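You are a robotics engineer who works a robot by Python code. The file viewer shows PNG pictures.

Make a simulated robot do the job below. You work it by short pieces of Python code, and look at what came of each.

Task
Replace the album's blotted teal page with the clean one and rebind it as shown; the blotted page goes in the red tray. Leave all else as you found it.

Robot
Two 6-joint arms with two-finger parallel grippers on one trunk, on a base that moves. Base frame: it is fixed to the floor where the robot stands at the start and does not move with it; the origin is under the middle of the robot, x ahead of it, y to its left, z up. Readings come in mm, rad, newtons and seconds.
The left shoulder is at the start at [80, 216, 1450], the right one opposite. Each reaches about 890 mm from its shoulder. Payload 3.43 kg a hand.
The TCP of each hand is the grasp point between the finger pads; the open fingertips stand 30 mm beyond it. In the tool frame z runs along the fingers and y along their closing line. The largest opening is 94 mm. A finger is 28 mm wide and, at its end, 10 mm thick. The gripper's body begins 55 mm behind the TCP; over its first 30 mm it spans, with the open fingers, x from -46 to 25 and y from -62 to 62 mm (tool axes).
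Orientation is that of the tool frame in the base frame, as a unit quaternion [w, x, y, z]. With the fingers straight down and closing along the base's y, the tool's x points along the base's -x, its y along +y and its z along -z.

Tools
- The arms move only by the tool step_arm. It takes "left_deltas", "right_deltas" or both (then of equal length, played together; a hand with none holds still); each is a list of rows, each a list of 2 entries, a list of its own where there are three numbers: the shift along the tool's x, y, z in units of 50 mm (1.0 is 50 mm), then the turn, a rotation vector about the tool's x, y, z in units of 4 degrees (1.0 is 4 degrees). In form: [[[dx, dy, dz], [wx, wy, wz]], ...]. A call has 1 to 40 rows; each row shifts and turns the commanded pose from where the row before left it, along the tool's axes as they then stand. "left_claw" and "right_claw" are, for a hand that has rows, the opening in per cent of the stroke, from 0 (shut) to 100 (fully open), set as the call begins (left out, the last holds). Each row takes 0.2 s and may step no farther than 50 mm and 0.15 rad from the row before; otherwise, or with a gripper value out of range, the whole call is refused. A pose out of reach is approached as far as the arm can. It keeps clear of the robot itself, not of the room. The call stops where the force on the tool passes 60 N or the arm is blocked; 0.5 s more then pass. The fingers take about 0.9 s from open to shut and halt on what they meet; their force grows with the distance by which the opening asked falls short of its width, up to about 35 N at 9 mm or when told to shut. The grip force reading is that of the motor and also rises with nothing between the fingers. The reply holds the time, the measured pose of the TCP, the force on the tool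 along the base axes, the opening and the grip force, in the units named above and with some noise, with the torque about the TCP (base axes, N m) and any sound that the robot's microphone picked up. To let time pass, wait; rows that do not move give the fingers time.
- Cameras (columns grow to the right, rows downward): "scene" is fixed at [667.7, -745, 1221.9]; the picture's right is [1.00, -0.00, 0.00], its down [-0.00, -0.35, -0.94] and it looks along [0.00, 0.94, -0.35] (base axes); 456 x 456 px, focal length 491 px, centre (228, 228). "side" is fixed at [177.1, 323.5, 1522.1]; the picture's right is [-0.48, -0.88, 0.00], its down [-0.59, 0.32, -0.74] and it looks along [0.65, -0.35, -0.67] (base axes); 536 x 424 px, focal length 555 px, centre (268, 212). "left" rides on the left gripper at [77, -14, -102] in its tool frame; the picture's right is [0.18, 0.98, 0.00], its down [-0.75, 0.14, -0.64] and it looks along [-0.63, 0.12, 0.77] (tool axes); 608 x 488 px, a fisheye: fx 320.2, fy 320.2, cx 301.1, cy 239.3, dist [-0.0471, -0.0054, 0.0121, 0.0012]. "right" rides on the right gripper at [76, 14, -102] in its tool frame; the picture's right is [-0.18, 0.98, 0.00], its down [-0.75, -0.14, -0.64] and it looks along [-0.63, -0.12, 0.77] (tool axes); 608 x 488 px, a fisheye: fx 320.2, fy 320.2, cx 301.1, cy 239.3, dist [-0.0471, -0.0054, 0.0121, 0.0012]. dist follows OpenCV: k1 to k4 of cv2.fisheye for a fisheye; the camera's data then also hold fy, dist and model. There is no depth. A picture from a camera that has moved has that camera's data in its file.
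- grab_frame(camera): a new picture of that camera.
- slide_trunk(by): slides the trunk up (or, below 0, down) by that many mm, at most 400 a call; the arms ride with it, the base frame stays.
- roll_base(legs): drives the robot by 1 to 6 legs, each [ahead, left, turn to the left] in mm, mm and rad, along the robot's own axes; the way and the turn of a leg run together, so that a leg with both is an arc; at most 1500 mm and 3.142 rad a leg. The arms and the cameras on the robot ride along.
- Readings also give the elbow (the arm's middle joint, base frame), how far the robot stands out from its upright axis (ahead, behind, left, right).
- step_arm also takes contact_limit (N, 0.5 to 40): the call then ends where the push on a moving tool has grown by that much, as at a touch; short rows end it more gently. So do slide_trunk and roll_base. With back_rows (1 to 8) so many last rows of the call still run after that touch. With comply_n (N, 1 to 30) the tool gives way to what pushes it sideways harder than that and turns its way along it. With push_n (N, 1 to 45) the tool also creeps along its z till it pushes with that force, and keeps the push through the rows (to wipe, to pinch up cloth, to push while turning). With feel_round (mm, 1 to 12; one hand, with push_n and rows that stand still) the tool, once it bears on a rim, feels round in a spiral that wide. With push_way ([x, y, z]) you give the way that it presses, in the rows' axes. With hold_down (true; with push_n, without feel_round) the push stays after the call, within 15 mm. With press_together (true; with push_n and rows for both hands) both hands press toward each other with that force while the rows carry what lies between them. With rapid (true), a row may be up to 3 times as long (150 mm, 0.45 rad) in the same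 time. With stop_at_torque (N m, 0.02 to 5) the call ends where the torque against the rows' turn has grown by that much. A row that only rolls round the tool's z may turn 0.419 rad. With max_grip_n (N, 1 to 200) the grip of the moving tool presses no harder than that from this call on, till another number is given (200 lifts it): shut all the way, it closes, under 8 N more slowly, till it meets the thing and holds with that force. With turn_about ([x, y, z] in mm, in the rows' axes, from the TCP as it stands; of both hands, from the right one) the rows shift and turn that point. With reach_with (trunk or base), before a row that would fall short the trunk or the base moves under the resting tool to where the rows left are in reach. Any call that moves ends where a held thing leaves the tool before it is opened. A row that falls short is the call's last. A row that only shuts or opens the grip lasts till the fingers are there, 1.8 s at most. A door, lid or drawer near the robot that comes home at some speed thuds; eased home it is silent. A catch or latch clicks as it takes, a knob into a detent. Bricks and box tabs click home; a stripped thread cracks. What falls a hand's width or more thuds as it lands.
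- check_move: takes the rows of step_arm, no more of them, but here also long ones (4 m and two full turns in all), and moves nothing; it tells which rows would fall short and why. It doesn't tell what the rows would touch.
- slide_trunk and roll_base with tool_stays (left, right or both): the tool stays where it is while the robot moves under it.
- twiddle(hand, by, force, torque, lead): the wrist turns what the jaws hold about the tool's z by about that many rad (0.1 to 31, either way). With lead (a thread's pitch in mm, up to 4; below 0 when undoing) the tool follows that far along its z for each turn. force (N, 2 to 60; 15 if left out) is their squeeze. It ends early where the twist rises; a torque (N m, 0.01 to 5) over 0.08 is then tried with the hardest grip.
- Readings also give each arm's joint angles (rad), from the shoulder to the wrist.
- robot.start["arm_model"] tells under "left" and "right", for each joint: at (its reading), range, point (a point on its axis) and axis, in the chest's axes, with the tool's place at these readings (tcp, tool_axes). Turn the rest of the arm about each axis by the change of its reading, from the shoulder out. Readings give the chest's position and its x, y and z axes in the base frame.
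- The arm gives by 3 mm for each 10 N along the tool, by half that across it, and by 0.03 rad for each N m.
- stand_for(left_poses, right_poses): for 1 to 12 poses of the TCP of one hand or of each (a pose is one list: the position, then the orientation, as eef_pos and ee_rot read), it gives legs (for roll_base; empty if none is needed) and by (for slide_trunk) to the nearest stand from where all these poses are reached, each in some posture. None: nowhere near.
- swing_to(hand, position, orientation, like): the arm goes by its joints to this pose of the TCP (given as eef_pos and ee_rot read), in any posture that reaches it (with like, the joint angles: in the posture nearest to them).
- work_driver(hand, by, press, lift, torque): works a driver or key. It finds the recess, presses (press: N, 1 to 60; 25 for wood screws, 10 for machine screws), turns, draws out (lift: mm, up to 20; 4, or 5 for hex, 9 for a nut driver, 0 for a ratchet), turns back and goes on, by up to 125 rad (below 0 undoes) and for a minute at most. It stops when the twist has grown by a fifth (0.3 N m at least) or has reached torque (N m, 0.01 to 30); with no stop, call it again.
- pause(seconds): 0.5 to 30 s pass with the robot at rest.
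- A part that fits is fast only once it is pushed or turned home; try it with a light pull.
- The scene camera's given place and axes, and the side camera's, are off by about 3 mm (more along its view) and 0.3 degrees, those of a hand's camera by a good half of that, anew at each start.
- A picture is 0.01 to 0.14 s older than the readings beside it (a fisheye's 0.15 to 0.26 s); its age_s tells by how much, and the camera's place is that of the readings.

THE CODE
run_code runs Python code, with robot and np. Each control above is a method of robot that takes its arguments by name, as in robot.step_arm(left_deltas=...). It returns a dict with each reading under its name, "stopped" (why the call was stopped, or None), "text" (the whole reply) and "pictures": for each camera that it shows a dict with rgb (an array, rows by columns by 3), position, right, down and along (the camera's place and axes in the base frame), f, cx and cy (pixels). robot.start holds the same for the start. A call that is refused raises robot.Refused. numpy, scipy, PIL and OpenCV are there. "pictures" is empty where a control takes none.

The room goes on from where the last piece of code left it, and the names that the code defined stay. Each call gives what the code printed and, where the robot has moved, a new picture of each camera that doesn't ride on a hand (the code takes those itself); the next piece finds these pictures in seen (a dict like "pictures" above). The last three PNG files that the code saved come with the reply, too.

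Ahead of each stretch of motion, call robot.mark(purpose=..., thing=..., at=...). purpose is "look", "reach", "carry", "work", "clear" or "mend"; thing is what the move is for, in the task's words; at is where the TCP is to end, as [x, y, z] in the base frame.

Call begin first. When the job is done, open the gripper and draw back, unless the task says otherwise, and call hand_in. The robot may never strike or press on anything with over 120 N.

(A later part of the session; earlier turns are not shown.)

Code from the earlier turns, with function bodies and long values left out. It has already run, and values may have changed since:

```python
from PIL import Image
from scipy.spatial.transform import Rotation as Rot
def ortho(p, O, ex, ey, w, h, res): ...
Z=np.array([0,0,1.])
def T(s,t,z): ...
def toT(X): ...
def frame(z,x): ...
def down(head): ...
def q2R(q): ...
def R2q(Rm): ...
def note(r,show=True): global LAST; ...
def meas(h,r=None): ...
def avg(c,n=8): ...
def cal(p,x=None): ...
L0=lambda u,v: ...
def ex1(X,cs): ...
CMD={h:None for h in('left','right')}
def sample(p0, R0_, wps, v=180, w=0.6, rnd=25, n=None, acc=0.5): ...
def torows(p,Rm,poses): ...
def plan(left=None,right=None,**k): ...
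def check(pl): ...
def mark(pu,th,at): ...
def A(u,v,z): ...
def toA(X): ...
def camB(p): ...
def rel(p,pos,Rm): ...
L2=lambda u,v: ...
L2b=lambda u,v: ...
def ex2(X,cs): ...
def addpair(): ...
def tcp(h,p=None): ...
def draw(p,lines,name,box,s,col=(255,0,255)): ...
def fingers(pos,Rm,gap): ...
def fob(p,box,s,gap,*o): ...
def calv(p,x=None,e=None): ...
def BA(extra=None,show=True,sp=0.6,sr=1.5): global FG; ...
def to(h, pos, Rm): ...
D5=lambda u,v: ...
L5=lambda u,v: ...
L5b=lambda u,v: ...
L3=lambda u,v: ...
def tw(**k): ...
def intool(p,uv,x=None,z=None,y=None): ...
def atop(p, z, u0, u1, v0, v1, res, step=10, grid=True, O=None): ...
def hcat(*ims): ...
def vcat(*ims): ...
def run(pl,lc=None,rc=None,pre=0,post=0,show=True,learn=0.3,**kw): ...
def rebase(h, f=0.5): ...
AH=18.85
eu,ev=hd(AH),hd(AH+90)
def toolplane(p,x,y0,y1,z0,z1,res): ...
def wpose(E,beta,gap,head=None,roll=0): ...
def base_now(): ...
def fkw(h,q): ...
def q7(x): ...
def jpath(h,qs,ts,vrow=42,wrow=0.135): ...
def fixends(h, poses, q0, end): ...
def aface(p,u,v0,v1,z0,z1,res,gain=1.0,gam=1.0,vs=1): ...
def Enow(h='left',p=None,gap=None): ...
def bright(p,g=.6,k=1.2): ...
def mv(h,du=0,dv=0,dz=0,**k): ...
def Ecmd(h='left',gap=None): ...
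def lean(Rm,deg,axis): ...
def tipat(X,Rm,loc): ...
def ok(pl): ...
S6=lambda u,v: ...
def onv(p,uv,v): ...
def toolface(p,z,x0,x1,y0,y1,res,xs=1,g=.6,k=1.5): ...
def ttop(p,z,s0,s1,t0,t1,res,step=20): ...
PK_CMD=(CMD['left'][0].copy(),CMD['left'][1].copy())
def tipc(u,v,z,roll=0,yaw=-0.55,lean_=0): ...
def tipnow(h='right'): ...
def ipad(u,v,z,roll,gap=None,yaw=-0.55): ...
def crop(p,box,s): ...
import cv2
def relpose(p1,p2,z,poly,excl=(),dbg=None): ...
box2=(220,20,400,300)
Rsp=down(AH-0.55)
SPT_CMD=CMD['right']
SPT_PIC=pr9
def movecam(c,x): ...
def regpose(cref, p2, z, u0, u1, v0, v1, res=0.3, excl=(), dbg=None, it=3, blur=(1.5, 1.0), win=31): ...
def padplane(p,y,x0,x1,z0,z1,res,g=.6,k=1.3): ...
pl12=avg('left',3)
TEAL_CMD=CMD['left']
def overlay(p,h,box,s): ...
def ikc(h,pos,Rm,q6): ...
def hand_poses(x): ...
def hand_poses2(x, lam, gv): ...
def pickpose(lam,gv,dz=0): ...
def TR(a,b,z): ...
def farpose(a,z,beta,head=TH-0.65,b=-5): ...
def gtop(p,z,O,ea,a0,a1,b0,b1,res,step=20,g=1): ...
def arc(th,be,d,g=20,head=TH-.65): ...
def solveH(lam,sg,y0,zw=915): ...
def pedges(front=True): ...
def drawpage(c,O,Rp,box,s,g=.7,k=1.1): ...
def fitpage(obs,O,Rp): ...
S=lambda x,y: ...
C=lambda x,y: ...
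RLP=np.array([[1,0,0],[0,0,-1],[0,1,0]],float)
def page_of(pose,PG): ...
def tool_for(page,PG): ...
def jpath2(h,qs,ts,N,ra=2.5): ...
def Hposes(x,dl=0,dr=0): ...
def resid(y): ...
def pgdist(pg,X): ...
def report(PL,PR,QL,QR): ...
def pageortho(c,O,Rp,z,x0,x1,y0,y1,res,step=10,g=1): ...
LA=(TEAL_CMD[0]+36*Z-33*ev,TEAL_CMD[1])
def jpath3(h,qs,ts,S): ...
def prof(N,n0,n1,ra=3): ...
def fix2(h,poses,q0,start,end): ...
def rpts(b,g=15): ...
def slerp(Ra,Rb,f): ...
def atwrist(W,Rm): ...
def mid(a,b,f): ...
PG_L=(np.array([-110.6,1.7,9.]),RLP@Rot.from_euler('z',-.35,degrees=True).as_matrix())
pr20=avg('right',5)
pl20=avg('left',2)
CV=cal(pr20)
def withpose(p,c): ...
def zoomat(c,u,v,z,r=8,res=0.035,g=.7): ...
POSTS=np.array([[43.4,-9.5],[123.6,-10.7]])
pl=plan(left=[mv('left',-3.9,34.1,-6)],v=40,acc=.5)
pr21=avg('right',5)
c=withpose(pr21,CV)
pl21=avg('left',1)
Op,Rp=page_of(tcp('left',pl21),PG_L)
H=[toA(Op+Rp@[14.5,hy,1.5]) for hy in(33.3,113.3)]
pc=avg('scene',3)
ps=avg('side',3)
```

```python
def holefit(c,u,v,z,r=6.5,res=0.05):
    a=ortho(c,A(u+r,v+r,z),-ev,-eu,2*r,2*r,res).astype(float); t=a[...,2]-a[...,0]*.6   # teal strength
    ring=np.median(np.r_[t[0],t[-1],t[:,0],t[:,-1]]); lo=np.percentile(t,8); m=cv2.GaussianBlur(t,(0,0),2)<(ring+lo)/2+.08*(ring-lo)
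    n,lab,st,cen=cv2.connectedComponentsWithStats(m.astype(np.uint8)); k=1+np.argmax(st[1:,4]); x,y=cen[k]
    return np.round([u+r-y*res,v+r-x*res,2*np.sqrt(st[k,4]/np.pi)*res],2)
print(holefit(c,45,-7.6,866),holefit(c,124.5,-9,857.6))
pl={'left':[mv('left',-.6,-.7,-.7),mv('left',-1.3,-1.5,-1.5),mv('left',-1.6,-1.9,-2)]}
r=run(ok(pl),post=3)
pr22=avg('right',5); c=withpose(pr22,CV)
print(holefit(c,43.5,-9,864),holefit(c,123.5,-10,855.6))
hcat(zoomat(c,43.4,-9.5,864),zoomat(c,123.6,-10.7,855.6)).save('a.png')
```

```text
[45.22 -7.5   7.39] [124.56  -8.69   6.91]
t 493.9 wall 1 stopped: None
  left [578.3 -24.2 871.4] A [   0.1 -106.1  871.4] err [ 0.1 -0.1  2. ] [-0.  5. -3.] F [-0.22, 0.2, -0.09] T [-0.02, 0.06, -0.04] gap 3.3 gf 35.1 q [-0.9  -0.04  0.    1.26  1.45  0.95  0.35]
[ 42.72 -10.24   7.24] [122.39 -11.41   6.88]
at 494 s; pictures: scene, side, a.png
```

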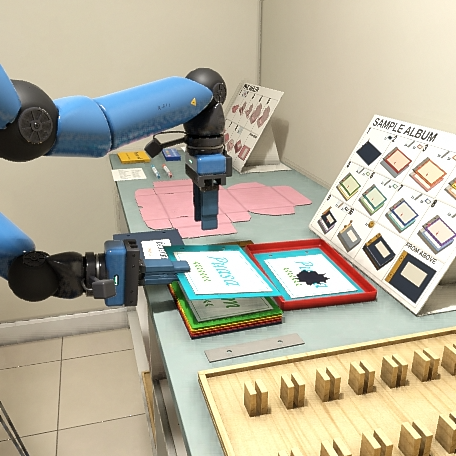

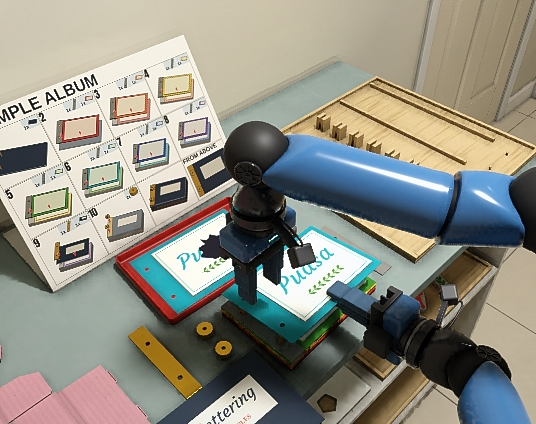

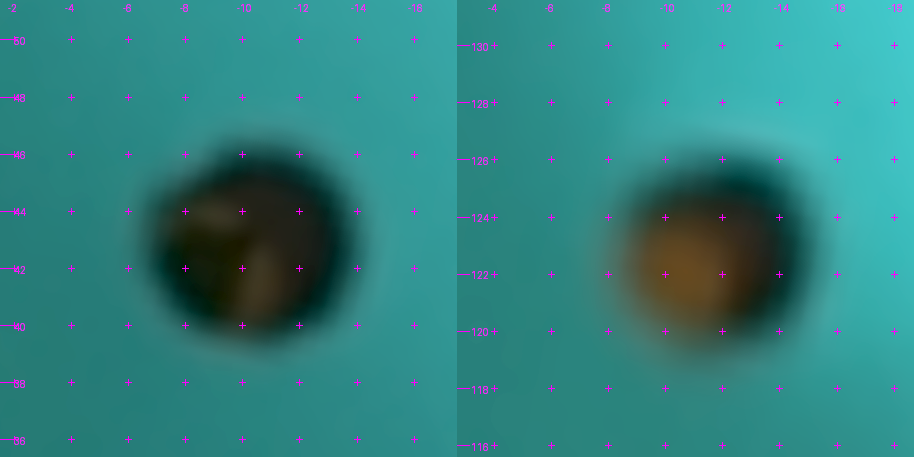

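```python
mark('work','clean teal page, onto the posts',TEAL_CMD[0])
pl={'left':[mv('left',.4,.35,-.8),mv('left',.6,.5,-2.2),mv('left',.6,.5,-4),mv('left',.6,.5,-5.8),mv('left',.6,.5,-7)]}
r=run(ok(pl),post=3)
pr23=avg('right',5); c=withpose(pr23,CV)
print(holefit(c,43.5,-9.5,857))
hcat(zoomat(c,43.4,-9.5,857),zoomat(c,123.6,-10.7,848.6)).save('a.png')
```

```text
t 495.6 wall 2 stopped: None
  left [577.9 -23.1 864.8] A [   0.  -105.   864.8] err [-0.7  0.4  2.4] [-0.  5. -3.] F [0.46, -0.16, -0.09] T [-0.03, 0.05, -0.02] gap 3.3 gf 35.0 q [-0.9  -0.03  0.    1.23  1.43  0.95  0.38]
[43.52 -9.28  7.08]
at 496 s; pictures: scene, side, a.png
```

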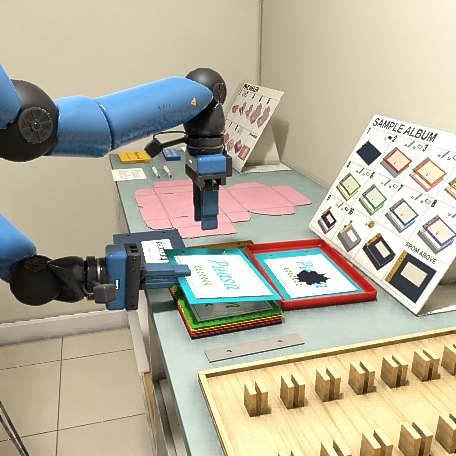

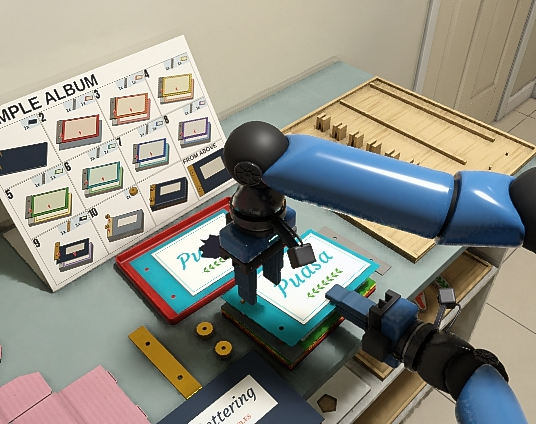

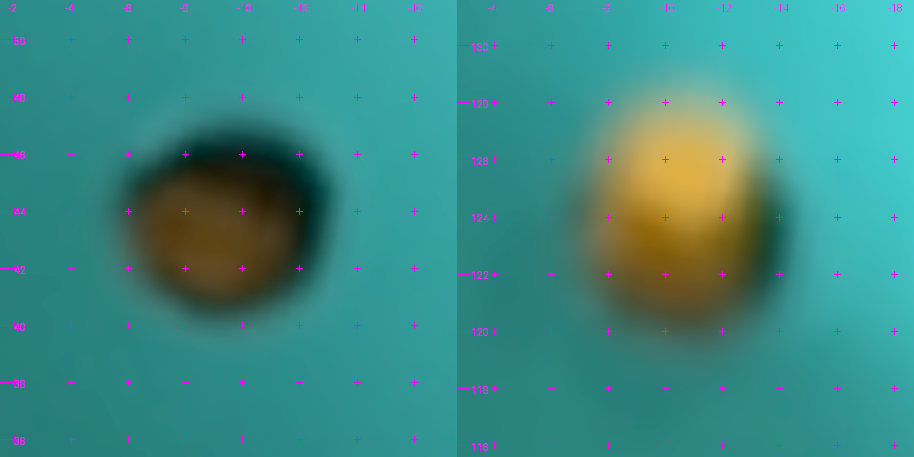

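```python
dz=CMD['left'][0][2]-(TEAL_CMD[0][2]+0.8); print(dz)
pl={'left':[mv('left',0,-.1,-d) for d in(1.2,3.2,5.5,8,11,14.5,18,dz)]}
r=run(ok(pl),post=2)
pr24=avg('right',3); c=withpose(pr24,CV); pl24=avg('left',2)
print(toA(Enow('left',pl24)))
atop(c,834,0,170,-215,20,0.2).save('a.png')
hcat(crop(bright(pl12),(160,20,400,300),3),crop(bright(pl24),(160,20,400,300),3)).save('b.png')
```

```text
20.200000000000045
t 497.7 wall 10 stopped: None
  left [577.8 -23.2 843.4] A [  -0.1 -105.   843.4] err [-0.8  0.4  1.2] [-0.  5. -3.] F [-0.38, -0.32, -0.2] T [-0.02, 0.06, 0.02] gap 3.3 gf 35.1 q [-0.9   0.01  0.    1.11  1.38  0.96  0.48]
[  30.5 -104.9  838.3]
at 498 s; pictures: scene, side, a.png, b.png
```

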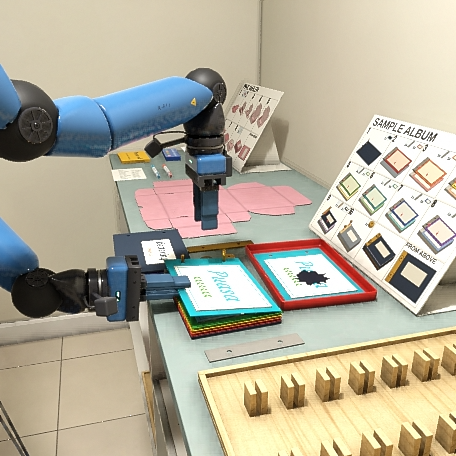

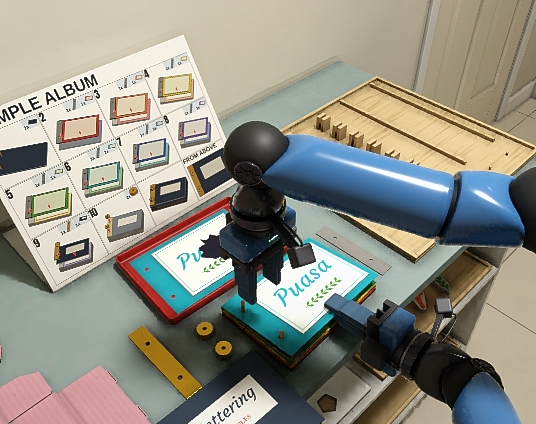

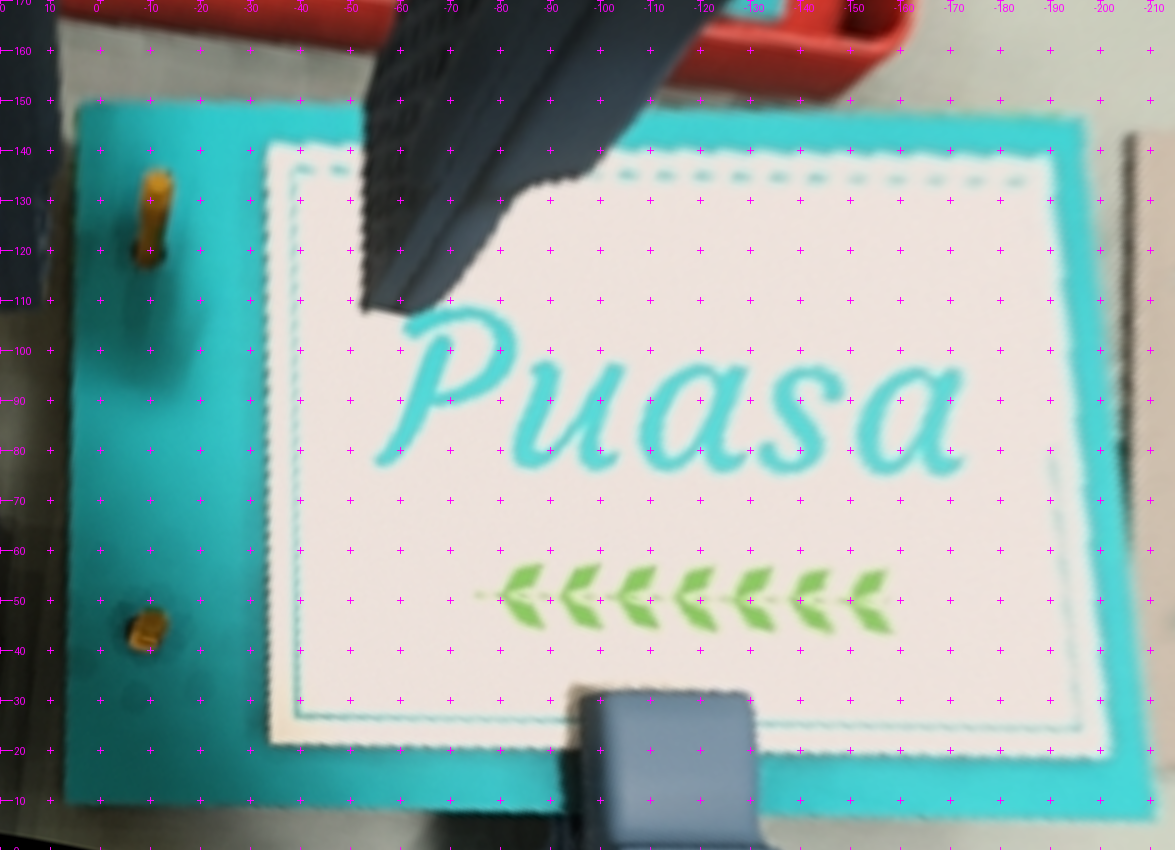

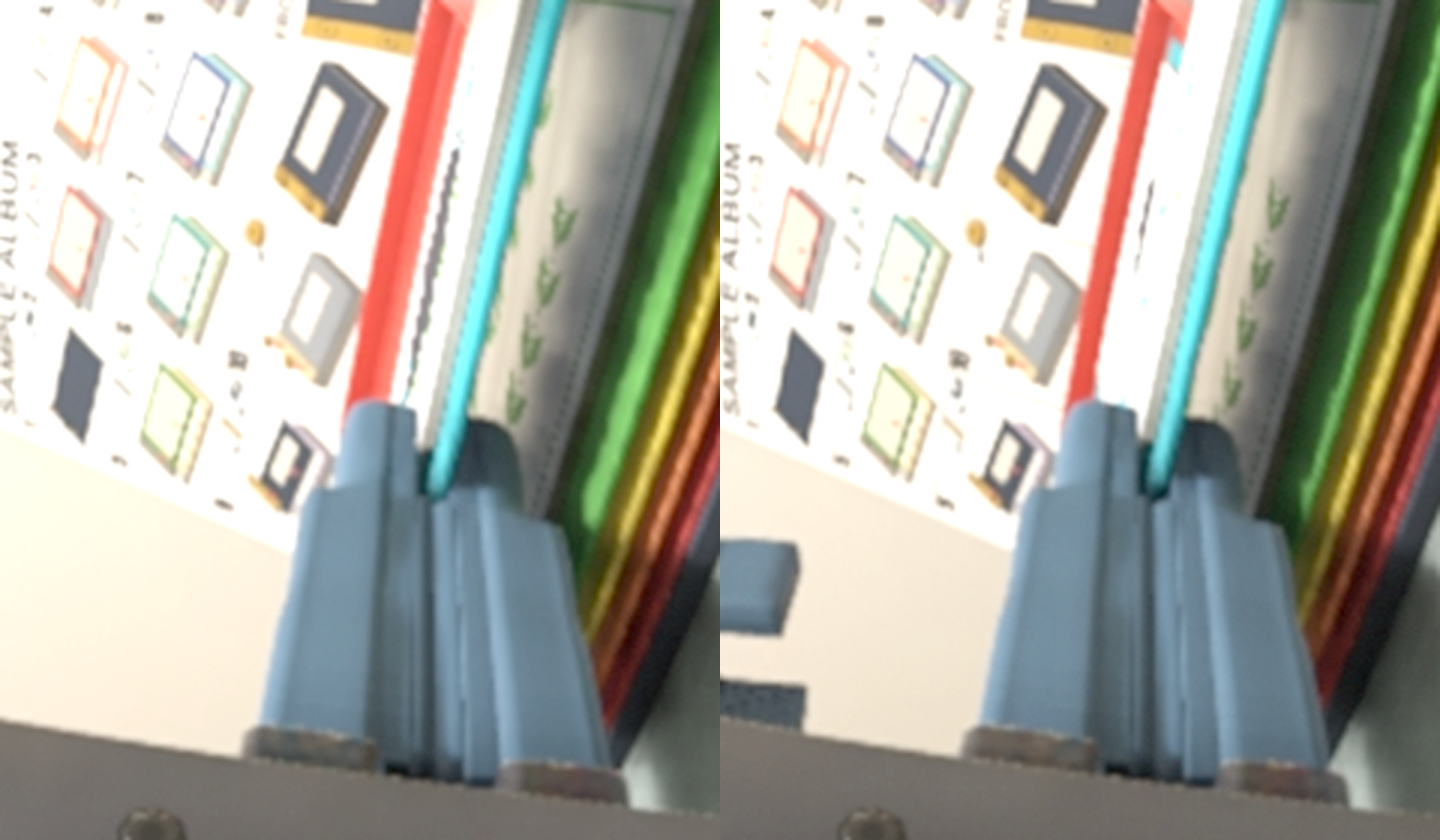

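```python
rows=[CMD['left']]*2+[mv('left',a,0,b) for a,b in((-1.5,0),(-4.5,0),(-8,0),(-11.5,-.3),(-14.5,-1.8),(-17.5,-2.8),(-20.5,-2.9),(-24,-2.9),(-30,-2.5),(-38,-2),(-43,-1.5))]
mark('clear','clean teal page',rows[-1][0])
r=run(ok({'left':rows}),lc=11,post=1); GAP=11
pr25=avg('right',5); c=withpose(pr25,CV); pl25=avg('left',4)
atop(c,827.3,0,170,-215,20,0.2).save('a.png')
aface(cal(pl25),8,-190,0,796,840,0.07,gain=1.3,gam=.7,vs=2.4).save('b.png')
```

```text
t 501.3 wall 19 stopped: None
  left [536.3 -38.1 843.6] A [ -44.2 -105.7  843.6] err [-1.6 -0.6  2.9] [-1.  4. -1.] F [-0.4, -0.5, -0.5] T [0.0, 0.0, -0.02] gap 11.4 gf 0.1 q [-1.03 -0.06  0.    1.18  1.45  1.08  0.45]
at 501 s; pictures: scene, side, a.png, b.png
```

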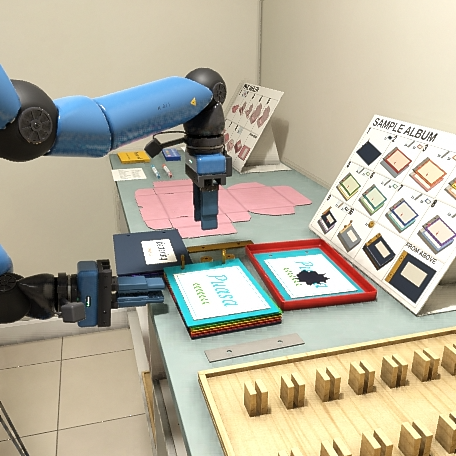

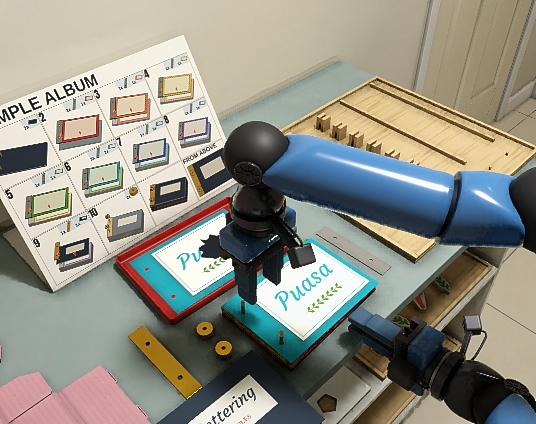

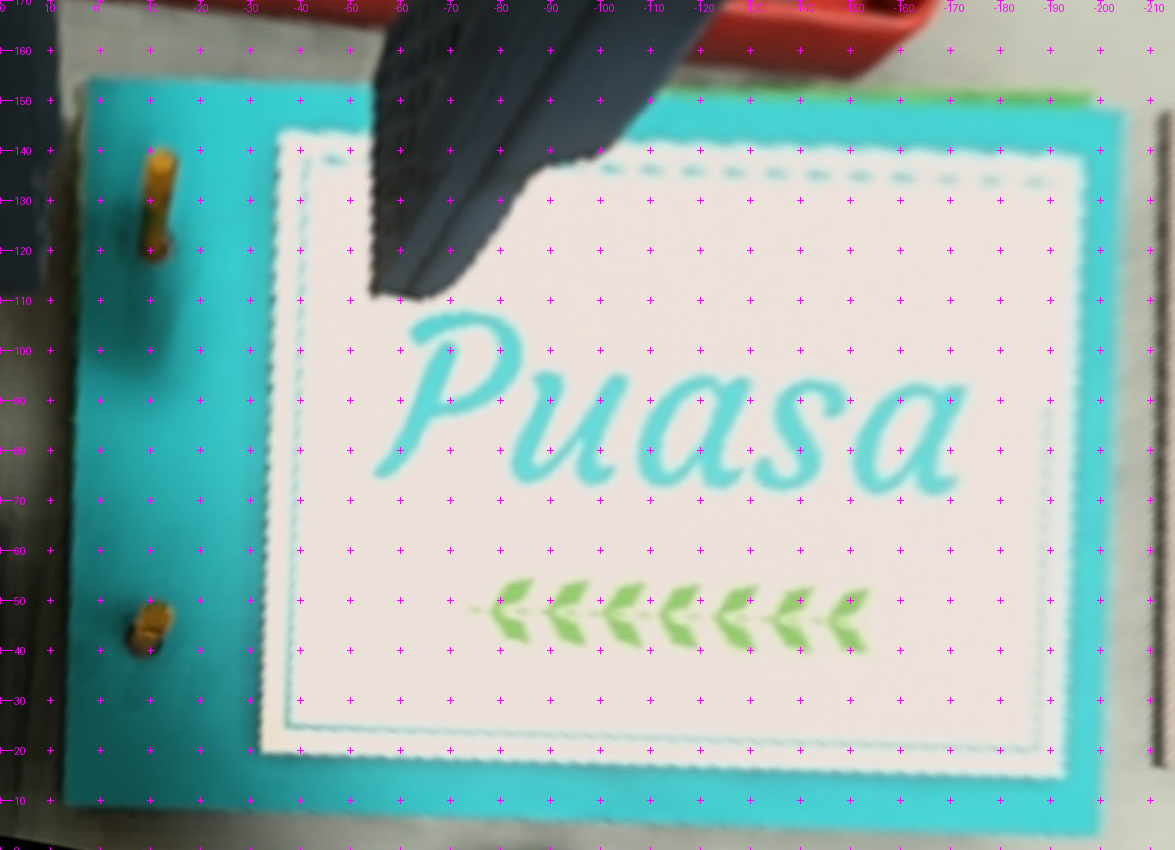

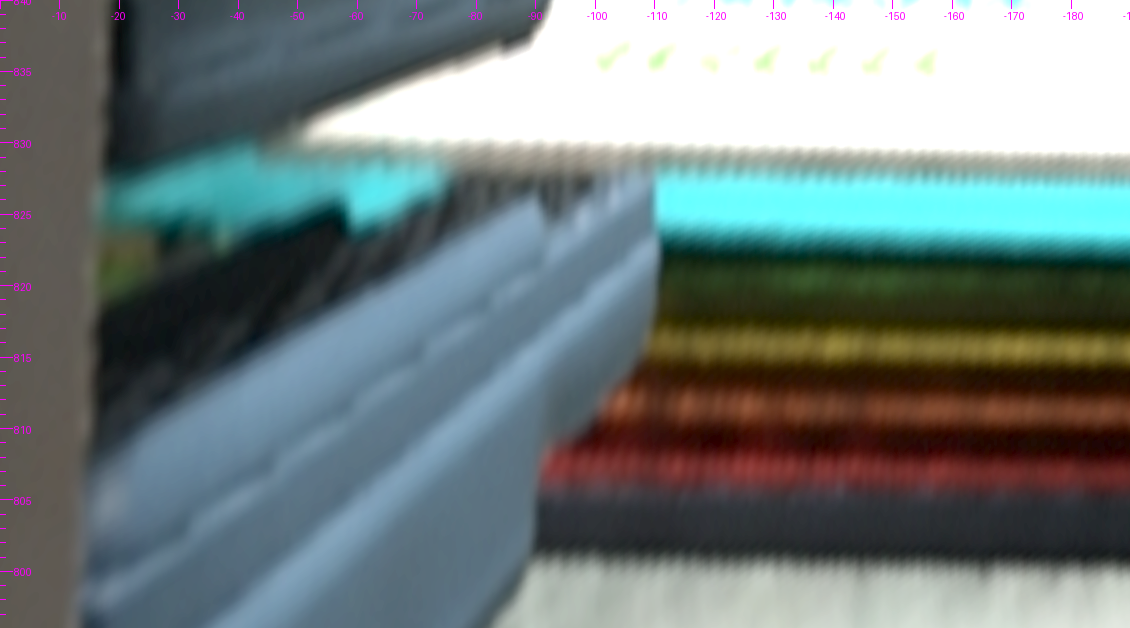

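```python
p,Rm=PK_CMD; preB=(p-42*Rm[:,2],Rm)
print(toT(CMD['left'][0]),toT(preB[0]))
wl=[(T(-92,-5,828),slerp(CMD['left'][1],Rm,.3)),(T(-92,150,808),Rm),preB]
tr=(SPT_CMD[0]+16*Z,SPT_CMD[1])
wr=[(A(90,-200,915),Rsp),(A(90,-253,885),Rsp),tr]
mark('reach','spacer (right hand), cover block (left hand)',tr[0])
pl=plan(left=wl,right=wr,v=130)
for a,b in zip(pl['left'],pl['right']): print(toT(a[0]+a[1]@[0,0,30]).round(0),toA(b[0]+b[1]@[0,0,30]).round(0))
r=run(ok(pl),lc=22,post=1); GAP=22
pr26=avg('right',4); pl26=avg('left',4)
hcat(atop(cal(SPT_PIC),803,5,175,-290,-215,0.17),atop(cal(pr26),803,5,175,-290,-215,0.17)).save('a.png')
print(toA(tcp('right',SPT_PIC)[0]),toA(tcp('right',pr26)[0]))
Image.fromarray(bright(pl26,.7,1.1)).resize((1216,976),Image.LANCZOS).save('l.png')
```

```text
[ -2.4 -38.2 840.7] [-86.  202.1 804.8]
[ 23. -35. 837.] [ 88. -17. 907.]
[  9. -30. 835.] [ 88. -30. 906.]
[-13. -22. 832.] [ 88. -53. 903.]
[-36. -14. 829.] [ 89. -76. 900.]
[-54.  -3. 826.] [ 89. -99. 897.]
[-62.  16. 824.] [  89. -122.  895.]
[-62.  40. 821.] [  89. -145.  892.]
[-62.  64. 818.] [  90. -168.  889.]
[-62.  88. 816.] [  90. -190.  885.]
[-62. 111. 813.] [  90. -211.  878.]
[-62. 135. 810.] [  90. -232.  867.]
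[-61. 159. 808.] [  90. -248.  854.]
[-58. 183. 806.] [  90. -253.  834.]
[-57. 198. 805.] [  90. -253.  820.]
[-56. 202. 805.] [  90. -253.  815.]
Traceback (most recent call last):
  File "code129", line 9, in <module>
    r=run(ok(pl),lc=22,post=1); GAP=22
          ~~^^^^
  File "code50", line 10, in ok
    if 'every row is in reach' not in r['text']: raise RuntimeError(r['text'])
                                                 ^^^^^^^^^^^^^^^^^^^^^^^^^^^^^
RuntimeError: left hand would fall short: row 3, 4, 5 (row 3: the arm would meet the robot's body; short by 16.0 mm and 0.0 rad; another posture of the arm reaches the last pose; with reach_with the robot looks for a place from which the rows are in reach)
at 501 s; pictures: scene, side
```

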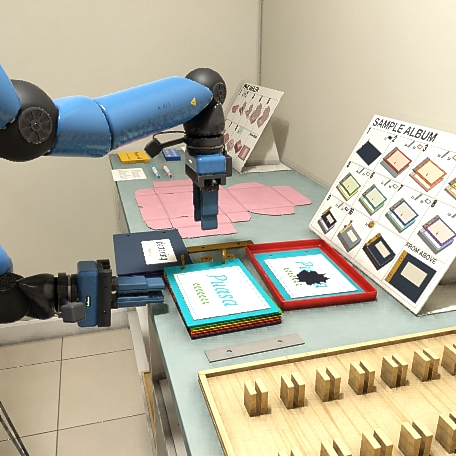

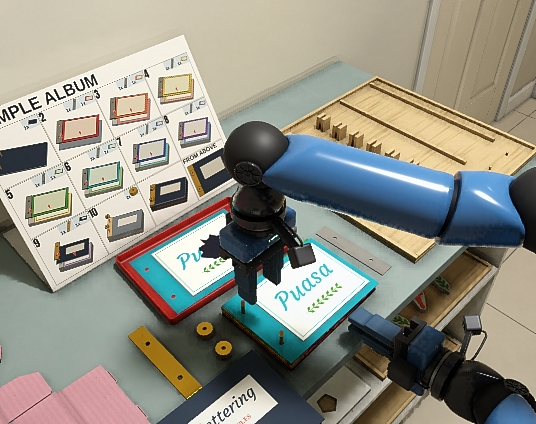

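```python
wl=[(T(-14,60,850),slerp(CMD['left'][1],Rm,.4)),(T(-45,150,850),slerp(CMD['left'][1],Rm,.8)),(T(-90,197,842),Rm),preB]
pl=plan(left=wl,right=wr,v=120,rnd=18)
for a,b in zip(pl['left'],pl['right']): print(toT(a[0]+a[1]@[0,21,30]).round(0),toT(a[0]+a[1]@[0,48,-55]).round(0),toA(b[0]+b[1]@[0,0,30]).round(0))
check(pl)
```

```text
[ 25. -32. 817.] [-62. -36. 799.] [ 88. -17. 907.]
[ 23. -18. 819.] [-64. -22. 800.] [ 88. -30. 906.]
[ 21.   5. 821.] [-66.   1. 802.] [ 88. -53. 903.]
[ 18.  28. 824.] [-68.  25. 803.] [ 89. -76. 900.]
[ 16.  52. 826.] [-71.  48. 805.] [ 89. -99. 897.]
[ 10.  74. 828.] [-76.  72. 805.] [  89. -122.  895.]
[  3.  96. 828.] [-83.  94. 804.] [  89. -145.  892.]
[ -5. 119. 828.] [-90. 117. 804.] [  90. -168.  889.]
[-12. 141. 828.] [-98. 139. 803.] [  90. -190.  886.]
[-24. 160. 827.] [-110.  159.  801.] [  90. -212.  878.]
[-40. 177. 824.] [-126.  176.  797.] [  90. -232.  867.]
[-55. 193. 820.] [-139.  191.  792.] [  90. -248.  854.]
[-58. 200. 803.] [-142.  199.  775.] [  90. -253.  834.]
[-56. 202. 789.] [-141.  201.  761.] [  90. -253.  820.]
[-56. 202. 784.] [-140.  202.  756.] [  90. -253.  815.]
every row is in reach
at 501 s; pictures: scene, side
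```

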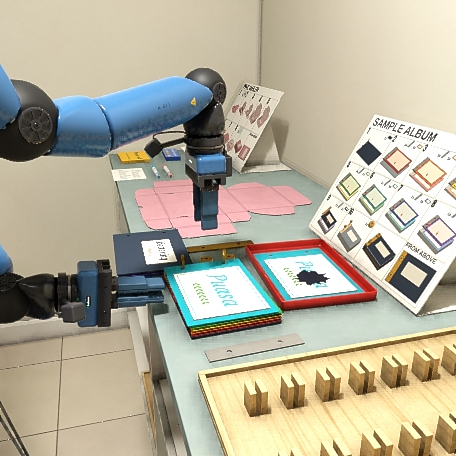

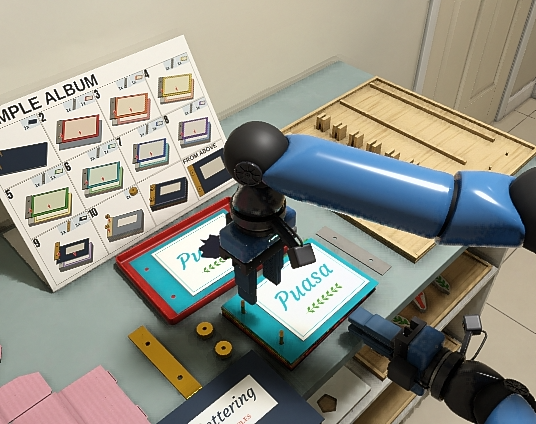

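```python
r=run(ok(pl),lc=22,post=1); GAP=22
pr26=avg('right',4); pl26=avg('left',4)
hcat(atop(cal(SPT_PIC),803,5,175,-290,-215,0.17),atop(cal(pr26),803,5,175,-290,-215,0.17)).save('a.png')
print(toA(tcp('right',SPT_PIC)[0]),toA(tcp('right',pr26)[0]))
Image.fromarray(bright(pl26,.7,1.1)).resize((1216,976),Image.LANCZOS).save('l.png')
```

```text
t 504.9 wall 6 stopped: None
  left [393.2 173.1 809.1] A [-111.4  140.4  809.1] err [0.1 1.3 4.3] [-5.  3.  3.] F [0.2, 0.3, -0.1] T [-0.01, -0.02, -0.04] gap 22.5 gf 0.1 q [ 0.05 -0.47  0.    1.24 -0.05  0.81  1.61]
  right [ 709.6 -135.   847.8] A [  88.5 -253.4  847.8] err [-1.3 -0.9  2.7] [0. 0. 0.] F [0.1, -0.5, 0.2] T [0.02, -0.03, 0.02] gap 37.9 gf 0.1 q [-0.12  0.41  0.    1.18 -0.   -1.59  0.07]
[  89.8 -252.   830. ] [  88.2 -251.9  847.6]
at 505 s; pictures: scene, side, a.png, l.png
```

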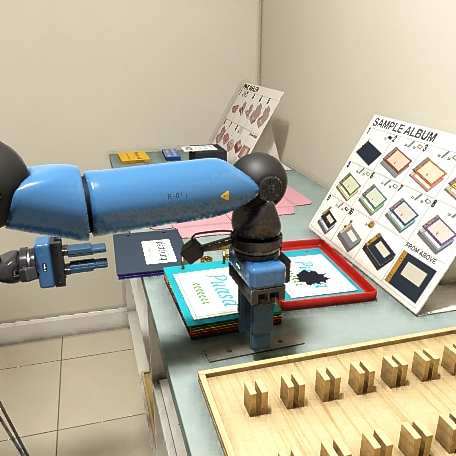

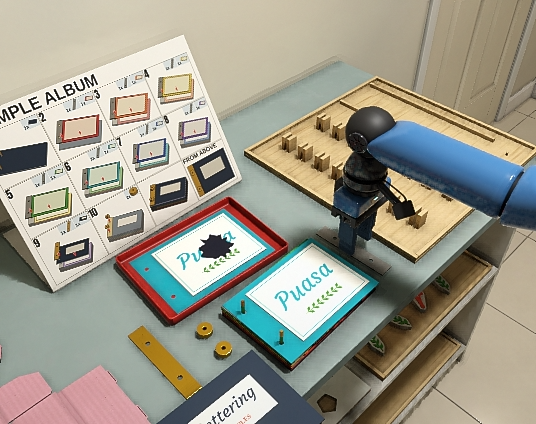

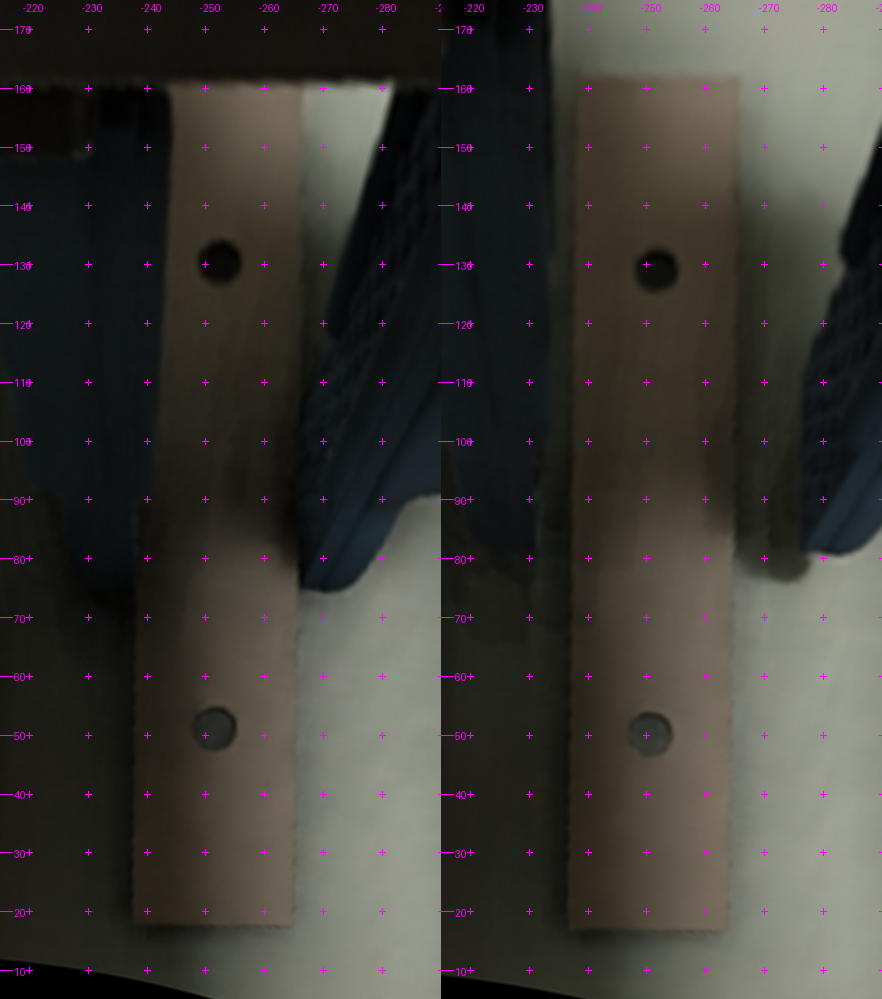

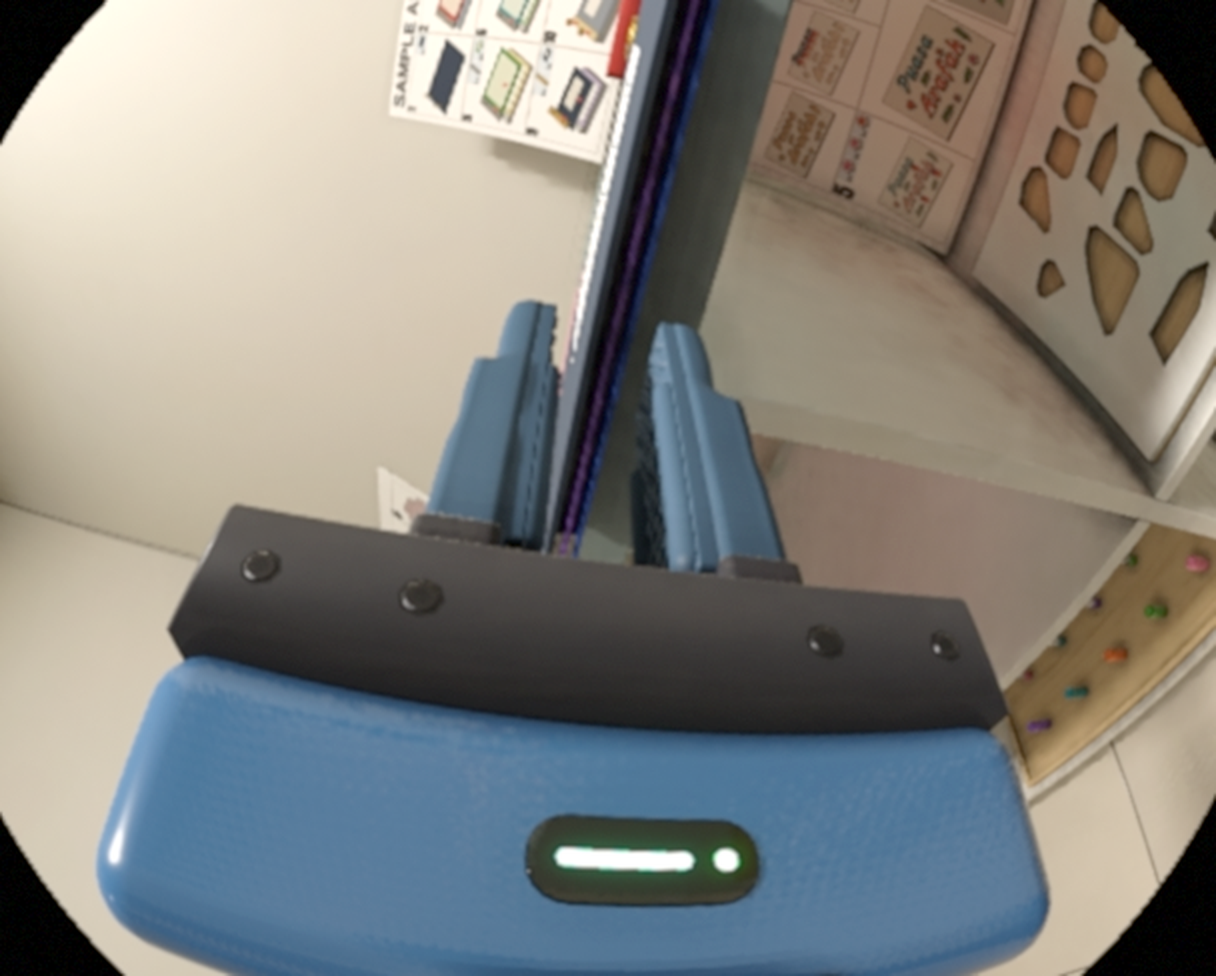

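```python
tg=(SPT_CMD[0]+.4*eu+.7*ev+0.3*Z,SPT_CMD[1])
mark('reach','spacer',tg[0])
r=run(ok(plan(right=[tg],v=25,acc=.5)),post=2)
if r['right_mean force'][2]<4:
    r=run({'right':[CMD['right']]*2},rc=18,post=3,max_grip_n=22)
    pr27=avg('right',2)
    hcat(crop(bright(SPT_PIC),box2,3.5),crop(bright(pr27),box2,3.5)).save('b.png')
```

```text
t 506.6 wall 3 stopped: None
  right [ 710.4 -133.1  832.8] A [  89.9 -251.9  832.8] err [-0.6  0.2  3.4] [-0.  2.  0.] F [0.06, -0.08, 0.29] T [0.01, -0.04, 0.0] gap 37.9 gf 0.1 q [-0.12  0.42  0.    1.12 -0.   -1.54  0.07]
t 508.6 wall 4 stopped: None
  right [ 710.8 -133.   833. ] A [  90.3 -251.9  833. ] err [-0.2  0.3  3.6] [-0.  2.  0.] F [-0.06, -0.21, 0.18] T [-0.01, 0.0, -0.02] gap 26.9 gf 19.8 q [-0.12  0.42  0.    1.12 -0.   -1.54  0.07]
at 509 s; pictures: scene, side, b.png
```

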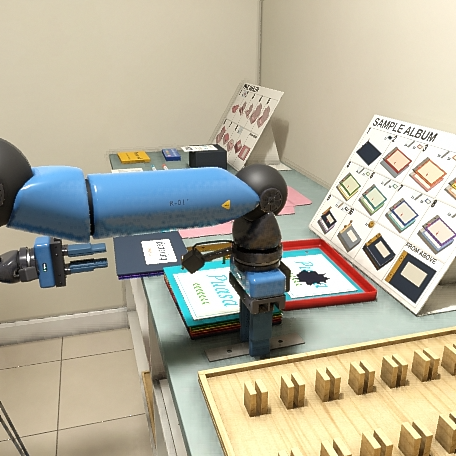

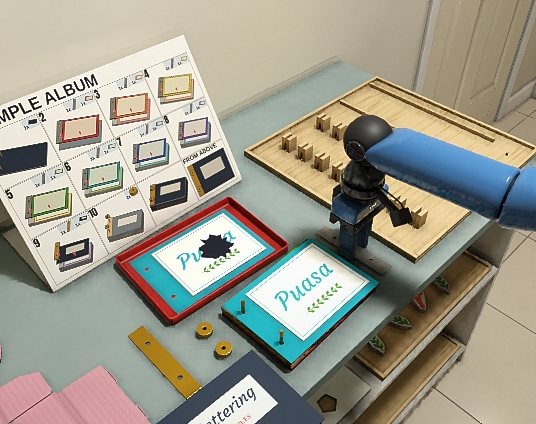

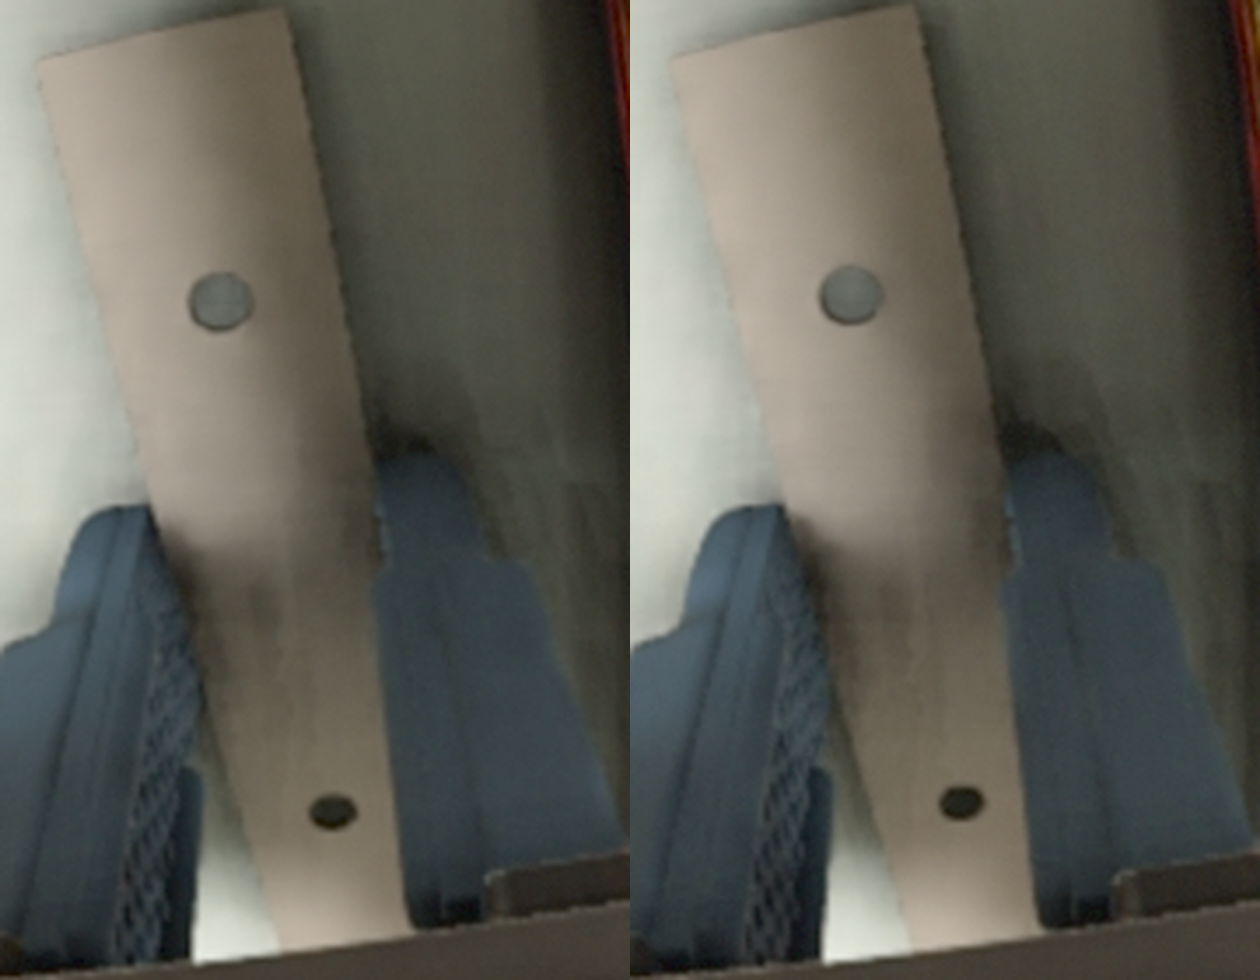

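```python
r=run({'right':[CMD['right']]*2+[mv('right',0,0,-1.2),mv('right',0,0,-2.2)]},rc=32,post=3)
pr27=avg('right',2)
r=run({'right':[CMD['right']]*2},rc=18,post=2,max_grip_n=22)
pr27=avg('right',2)
hcat(crop(bright(SPT_PIC),box2,3.5),crop(bright(pr27),box2,3.5)).save('b.png')
```

```text
t 510.8 wall 4 stopped: None
  right [ 710.1 -133.7  829.7] A [  89.4 -252.3  829.7] err [-0.9 -0.4  2.5] [2. 2. 0.] F [-0.2, -0.49, 1.78] T [0.04, 0.01, 0.02] gap 31.8 gf 0.0 q [-0.12  0.42  0.    1.11  0.   -1.53  0.07]
t 512.4 wall 3 stopped: None
  right [ 710.  -133.7  829.7] A [  89.3 -252.3  829.7] err [-1.  -0.4  2.5] [2. 0. 0.] F [-0.29, -0.36, 3.02] T [0.04, 0.02, 0.02] gap 27.1 gf 20.2 q [-0.12  0.42  0.    1.11  0.   -1.53  0.07]
at 512 s; pictures: scene, side, b.png
```

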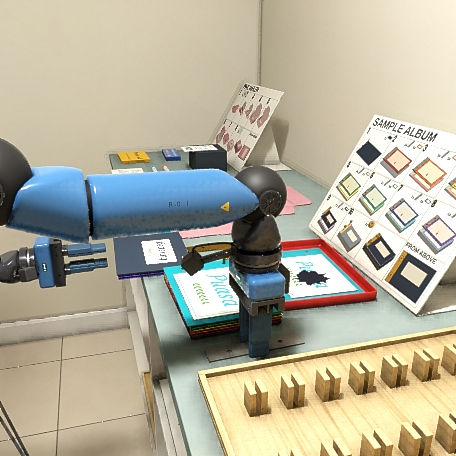

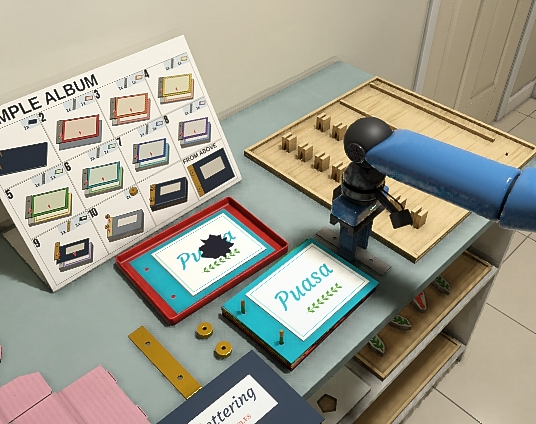

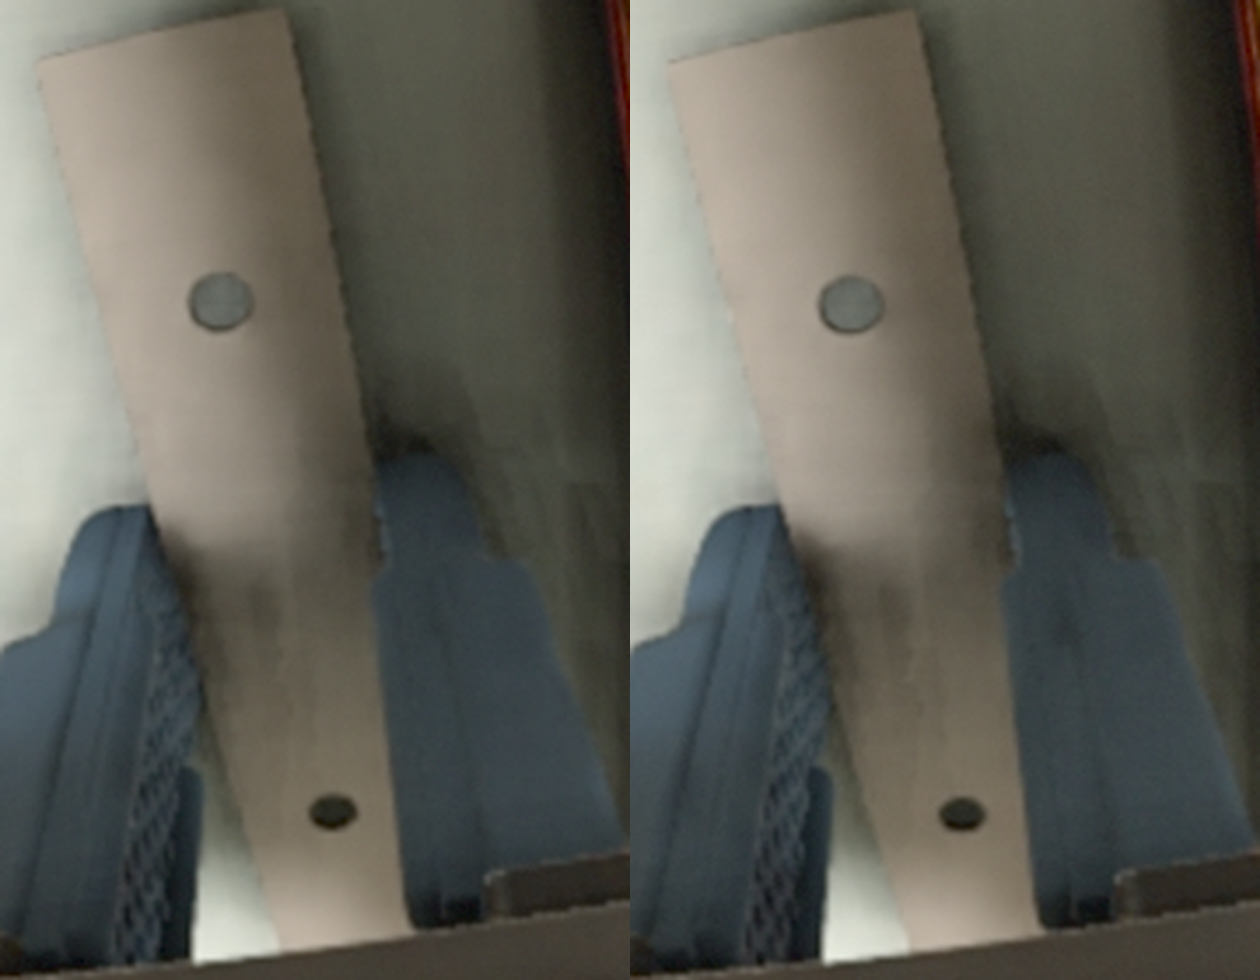

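```python
REF2=withpose(pr25,CV)
Rs2=down(AH-0.76); tg=(A(82,-10.5,887),Rs2)
mark('carry','spacer, onto the posts',tg[0])
pl=plan(right=[(A(90,-251,880),Rsp),(A(88,-215,897),Rsp),(A(83,-35,897),Rs2),tg],v=120,rnd=20)
r=run(ok(pl),post=2)
pr28=avg('right',5)
REX=[[(222,155),(282,155),(290,310),(165,310),(195,195)],[(240,0),(420,0),(430,300),(280,300)],[(0,285),(608,255),(608,488),(0,488)]]
c2,pos2,R2=regpose(REF2,pr28,827.3,14,100,-196,-36,excl=REX,dbg='a.png',blur=(1,1))
print(toA(pos2))
def holes_in(c,pos,Rm,zt=27.3,**k):
    ims=[]
    for (u,v) in POSTS:
        zz=(pos+Rm@[0,0,zt])[2]; ims.append(zoomat(c,u,v,zz,**k))
    return hcat(*ims)
holes_in(c2,pos2,R2).save('b.png')
```

```text
t 515.9 wall 7 stopped: None
  right [625.3  91.6 889.6] A [ 82.  -11.7 889.6] err [ 0.4 -1.2  2.6] [ 6. -1.  2.] F [0.17, 0.34, -0.25] T [-0.02, -0.02, 0.02] gap 27.1 gf 20.5 q [-0.56  0.62  0.    0.97  0.   -1.58  0.51]
reg n 142 res 0.12 shift [-0.2 -1.7  0.1] rot [0.6 1.7 1. ]
[ 82.5 -12.4 889.2]
at 516 s; pictures: scene, side, a.png, b.png
```

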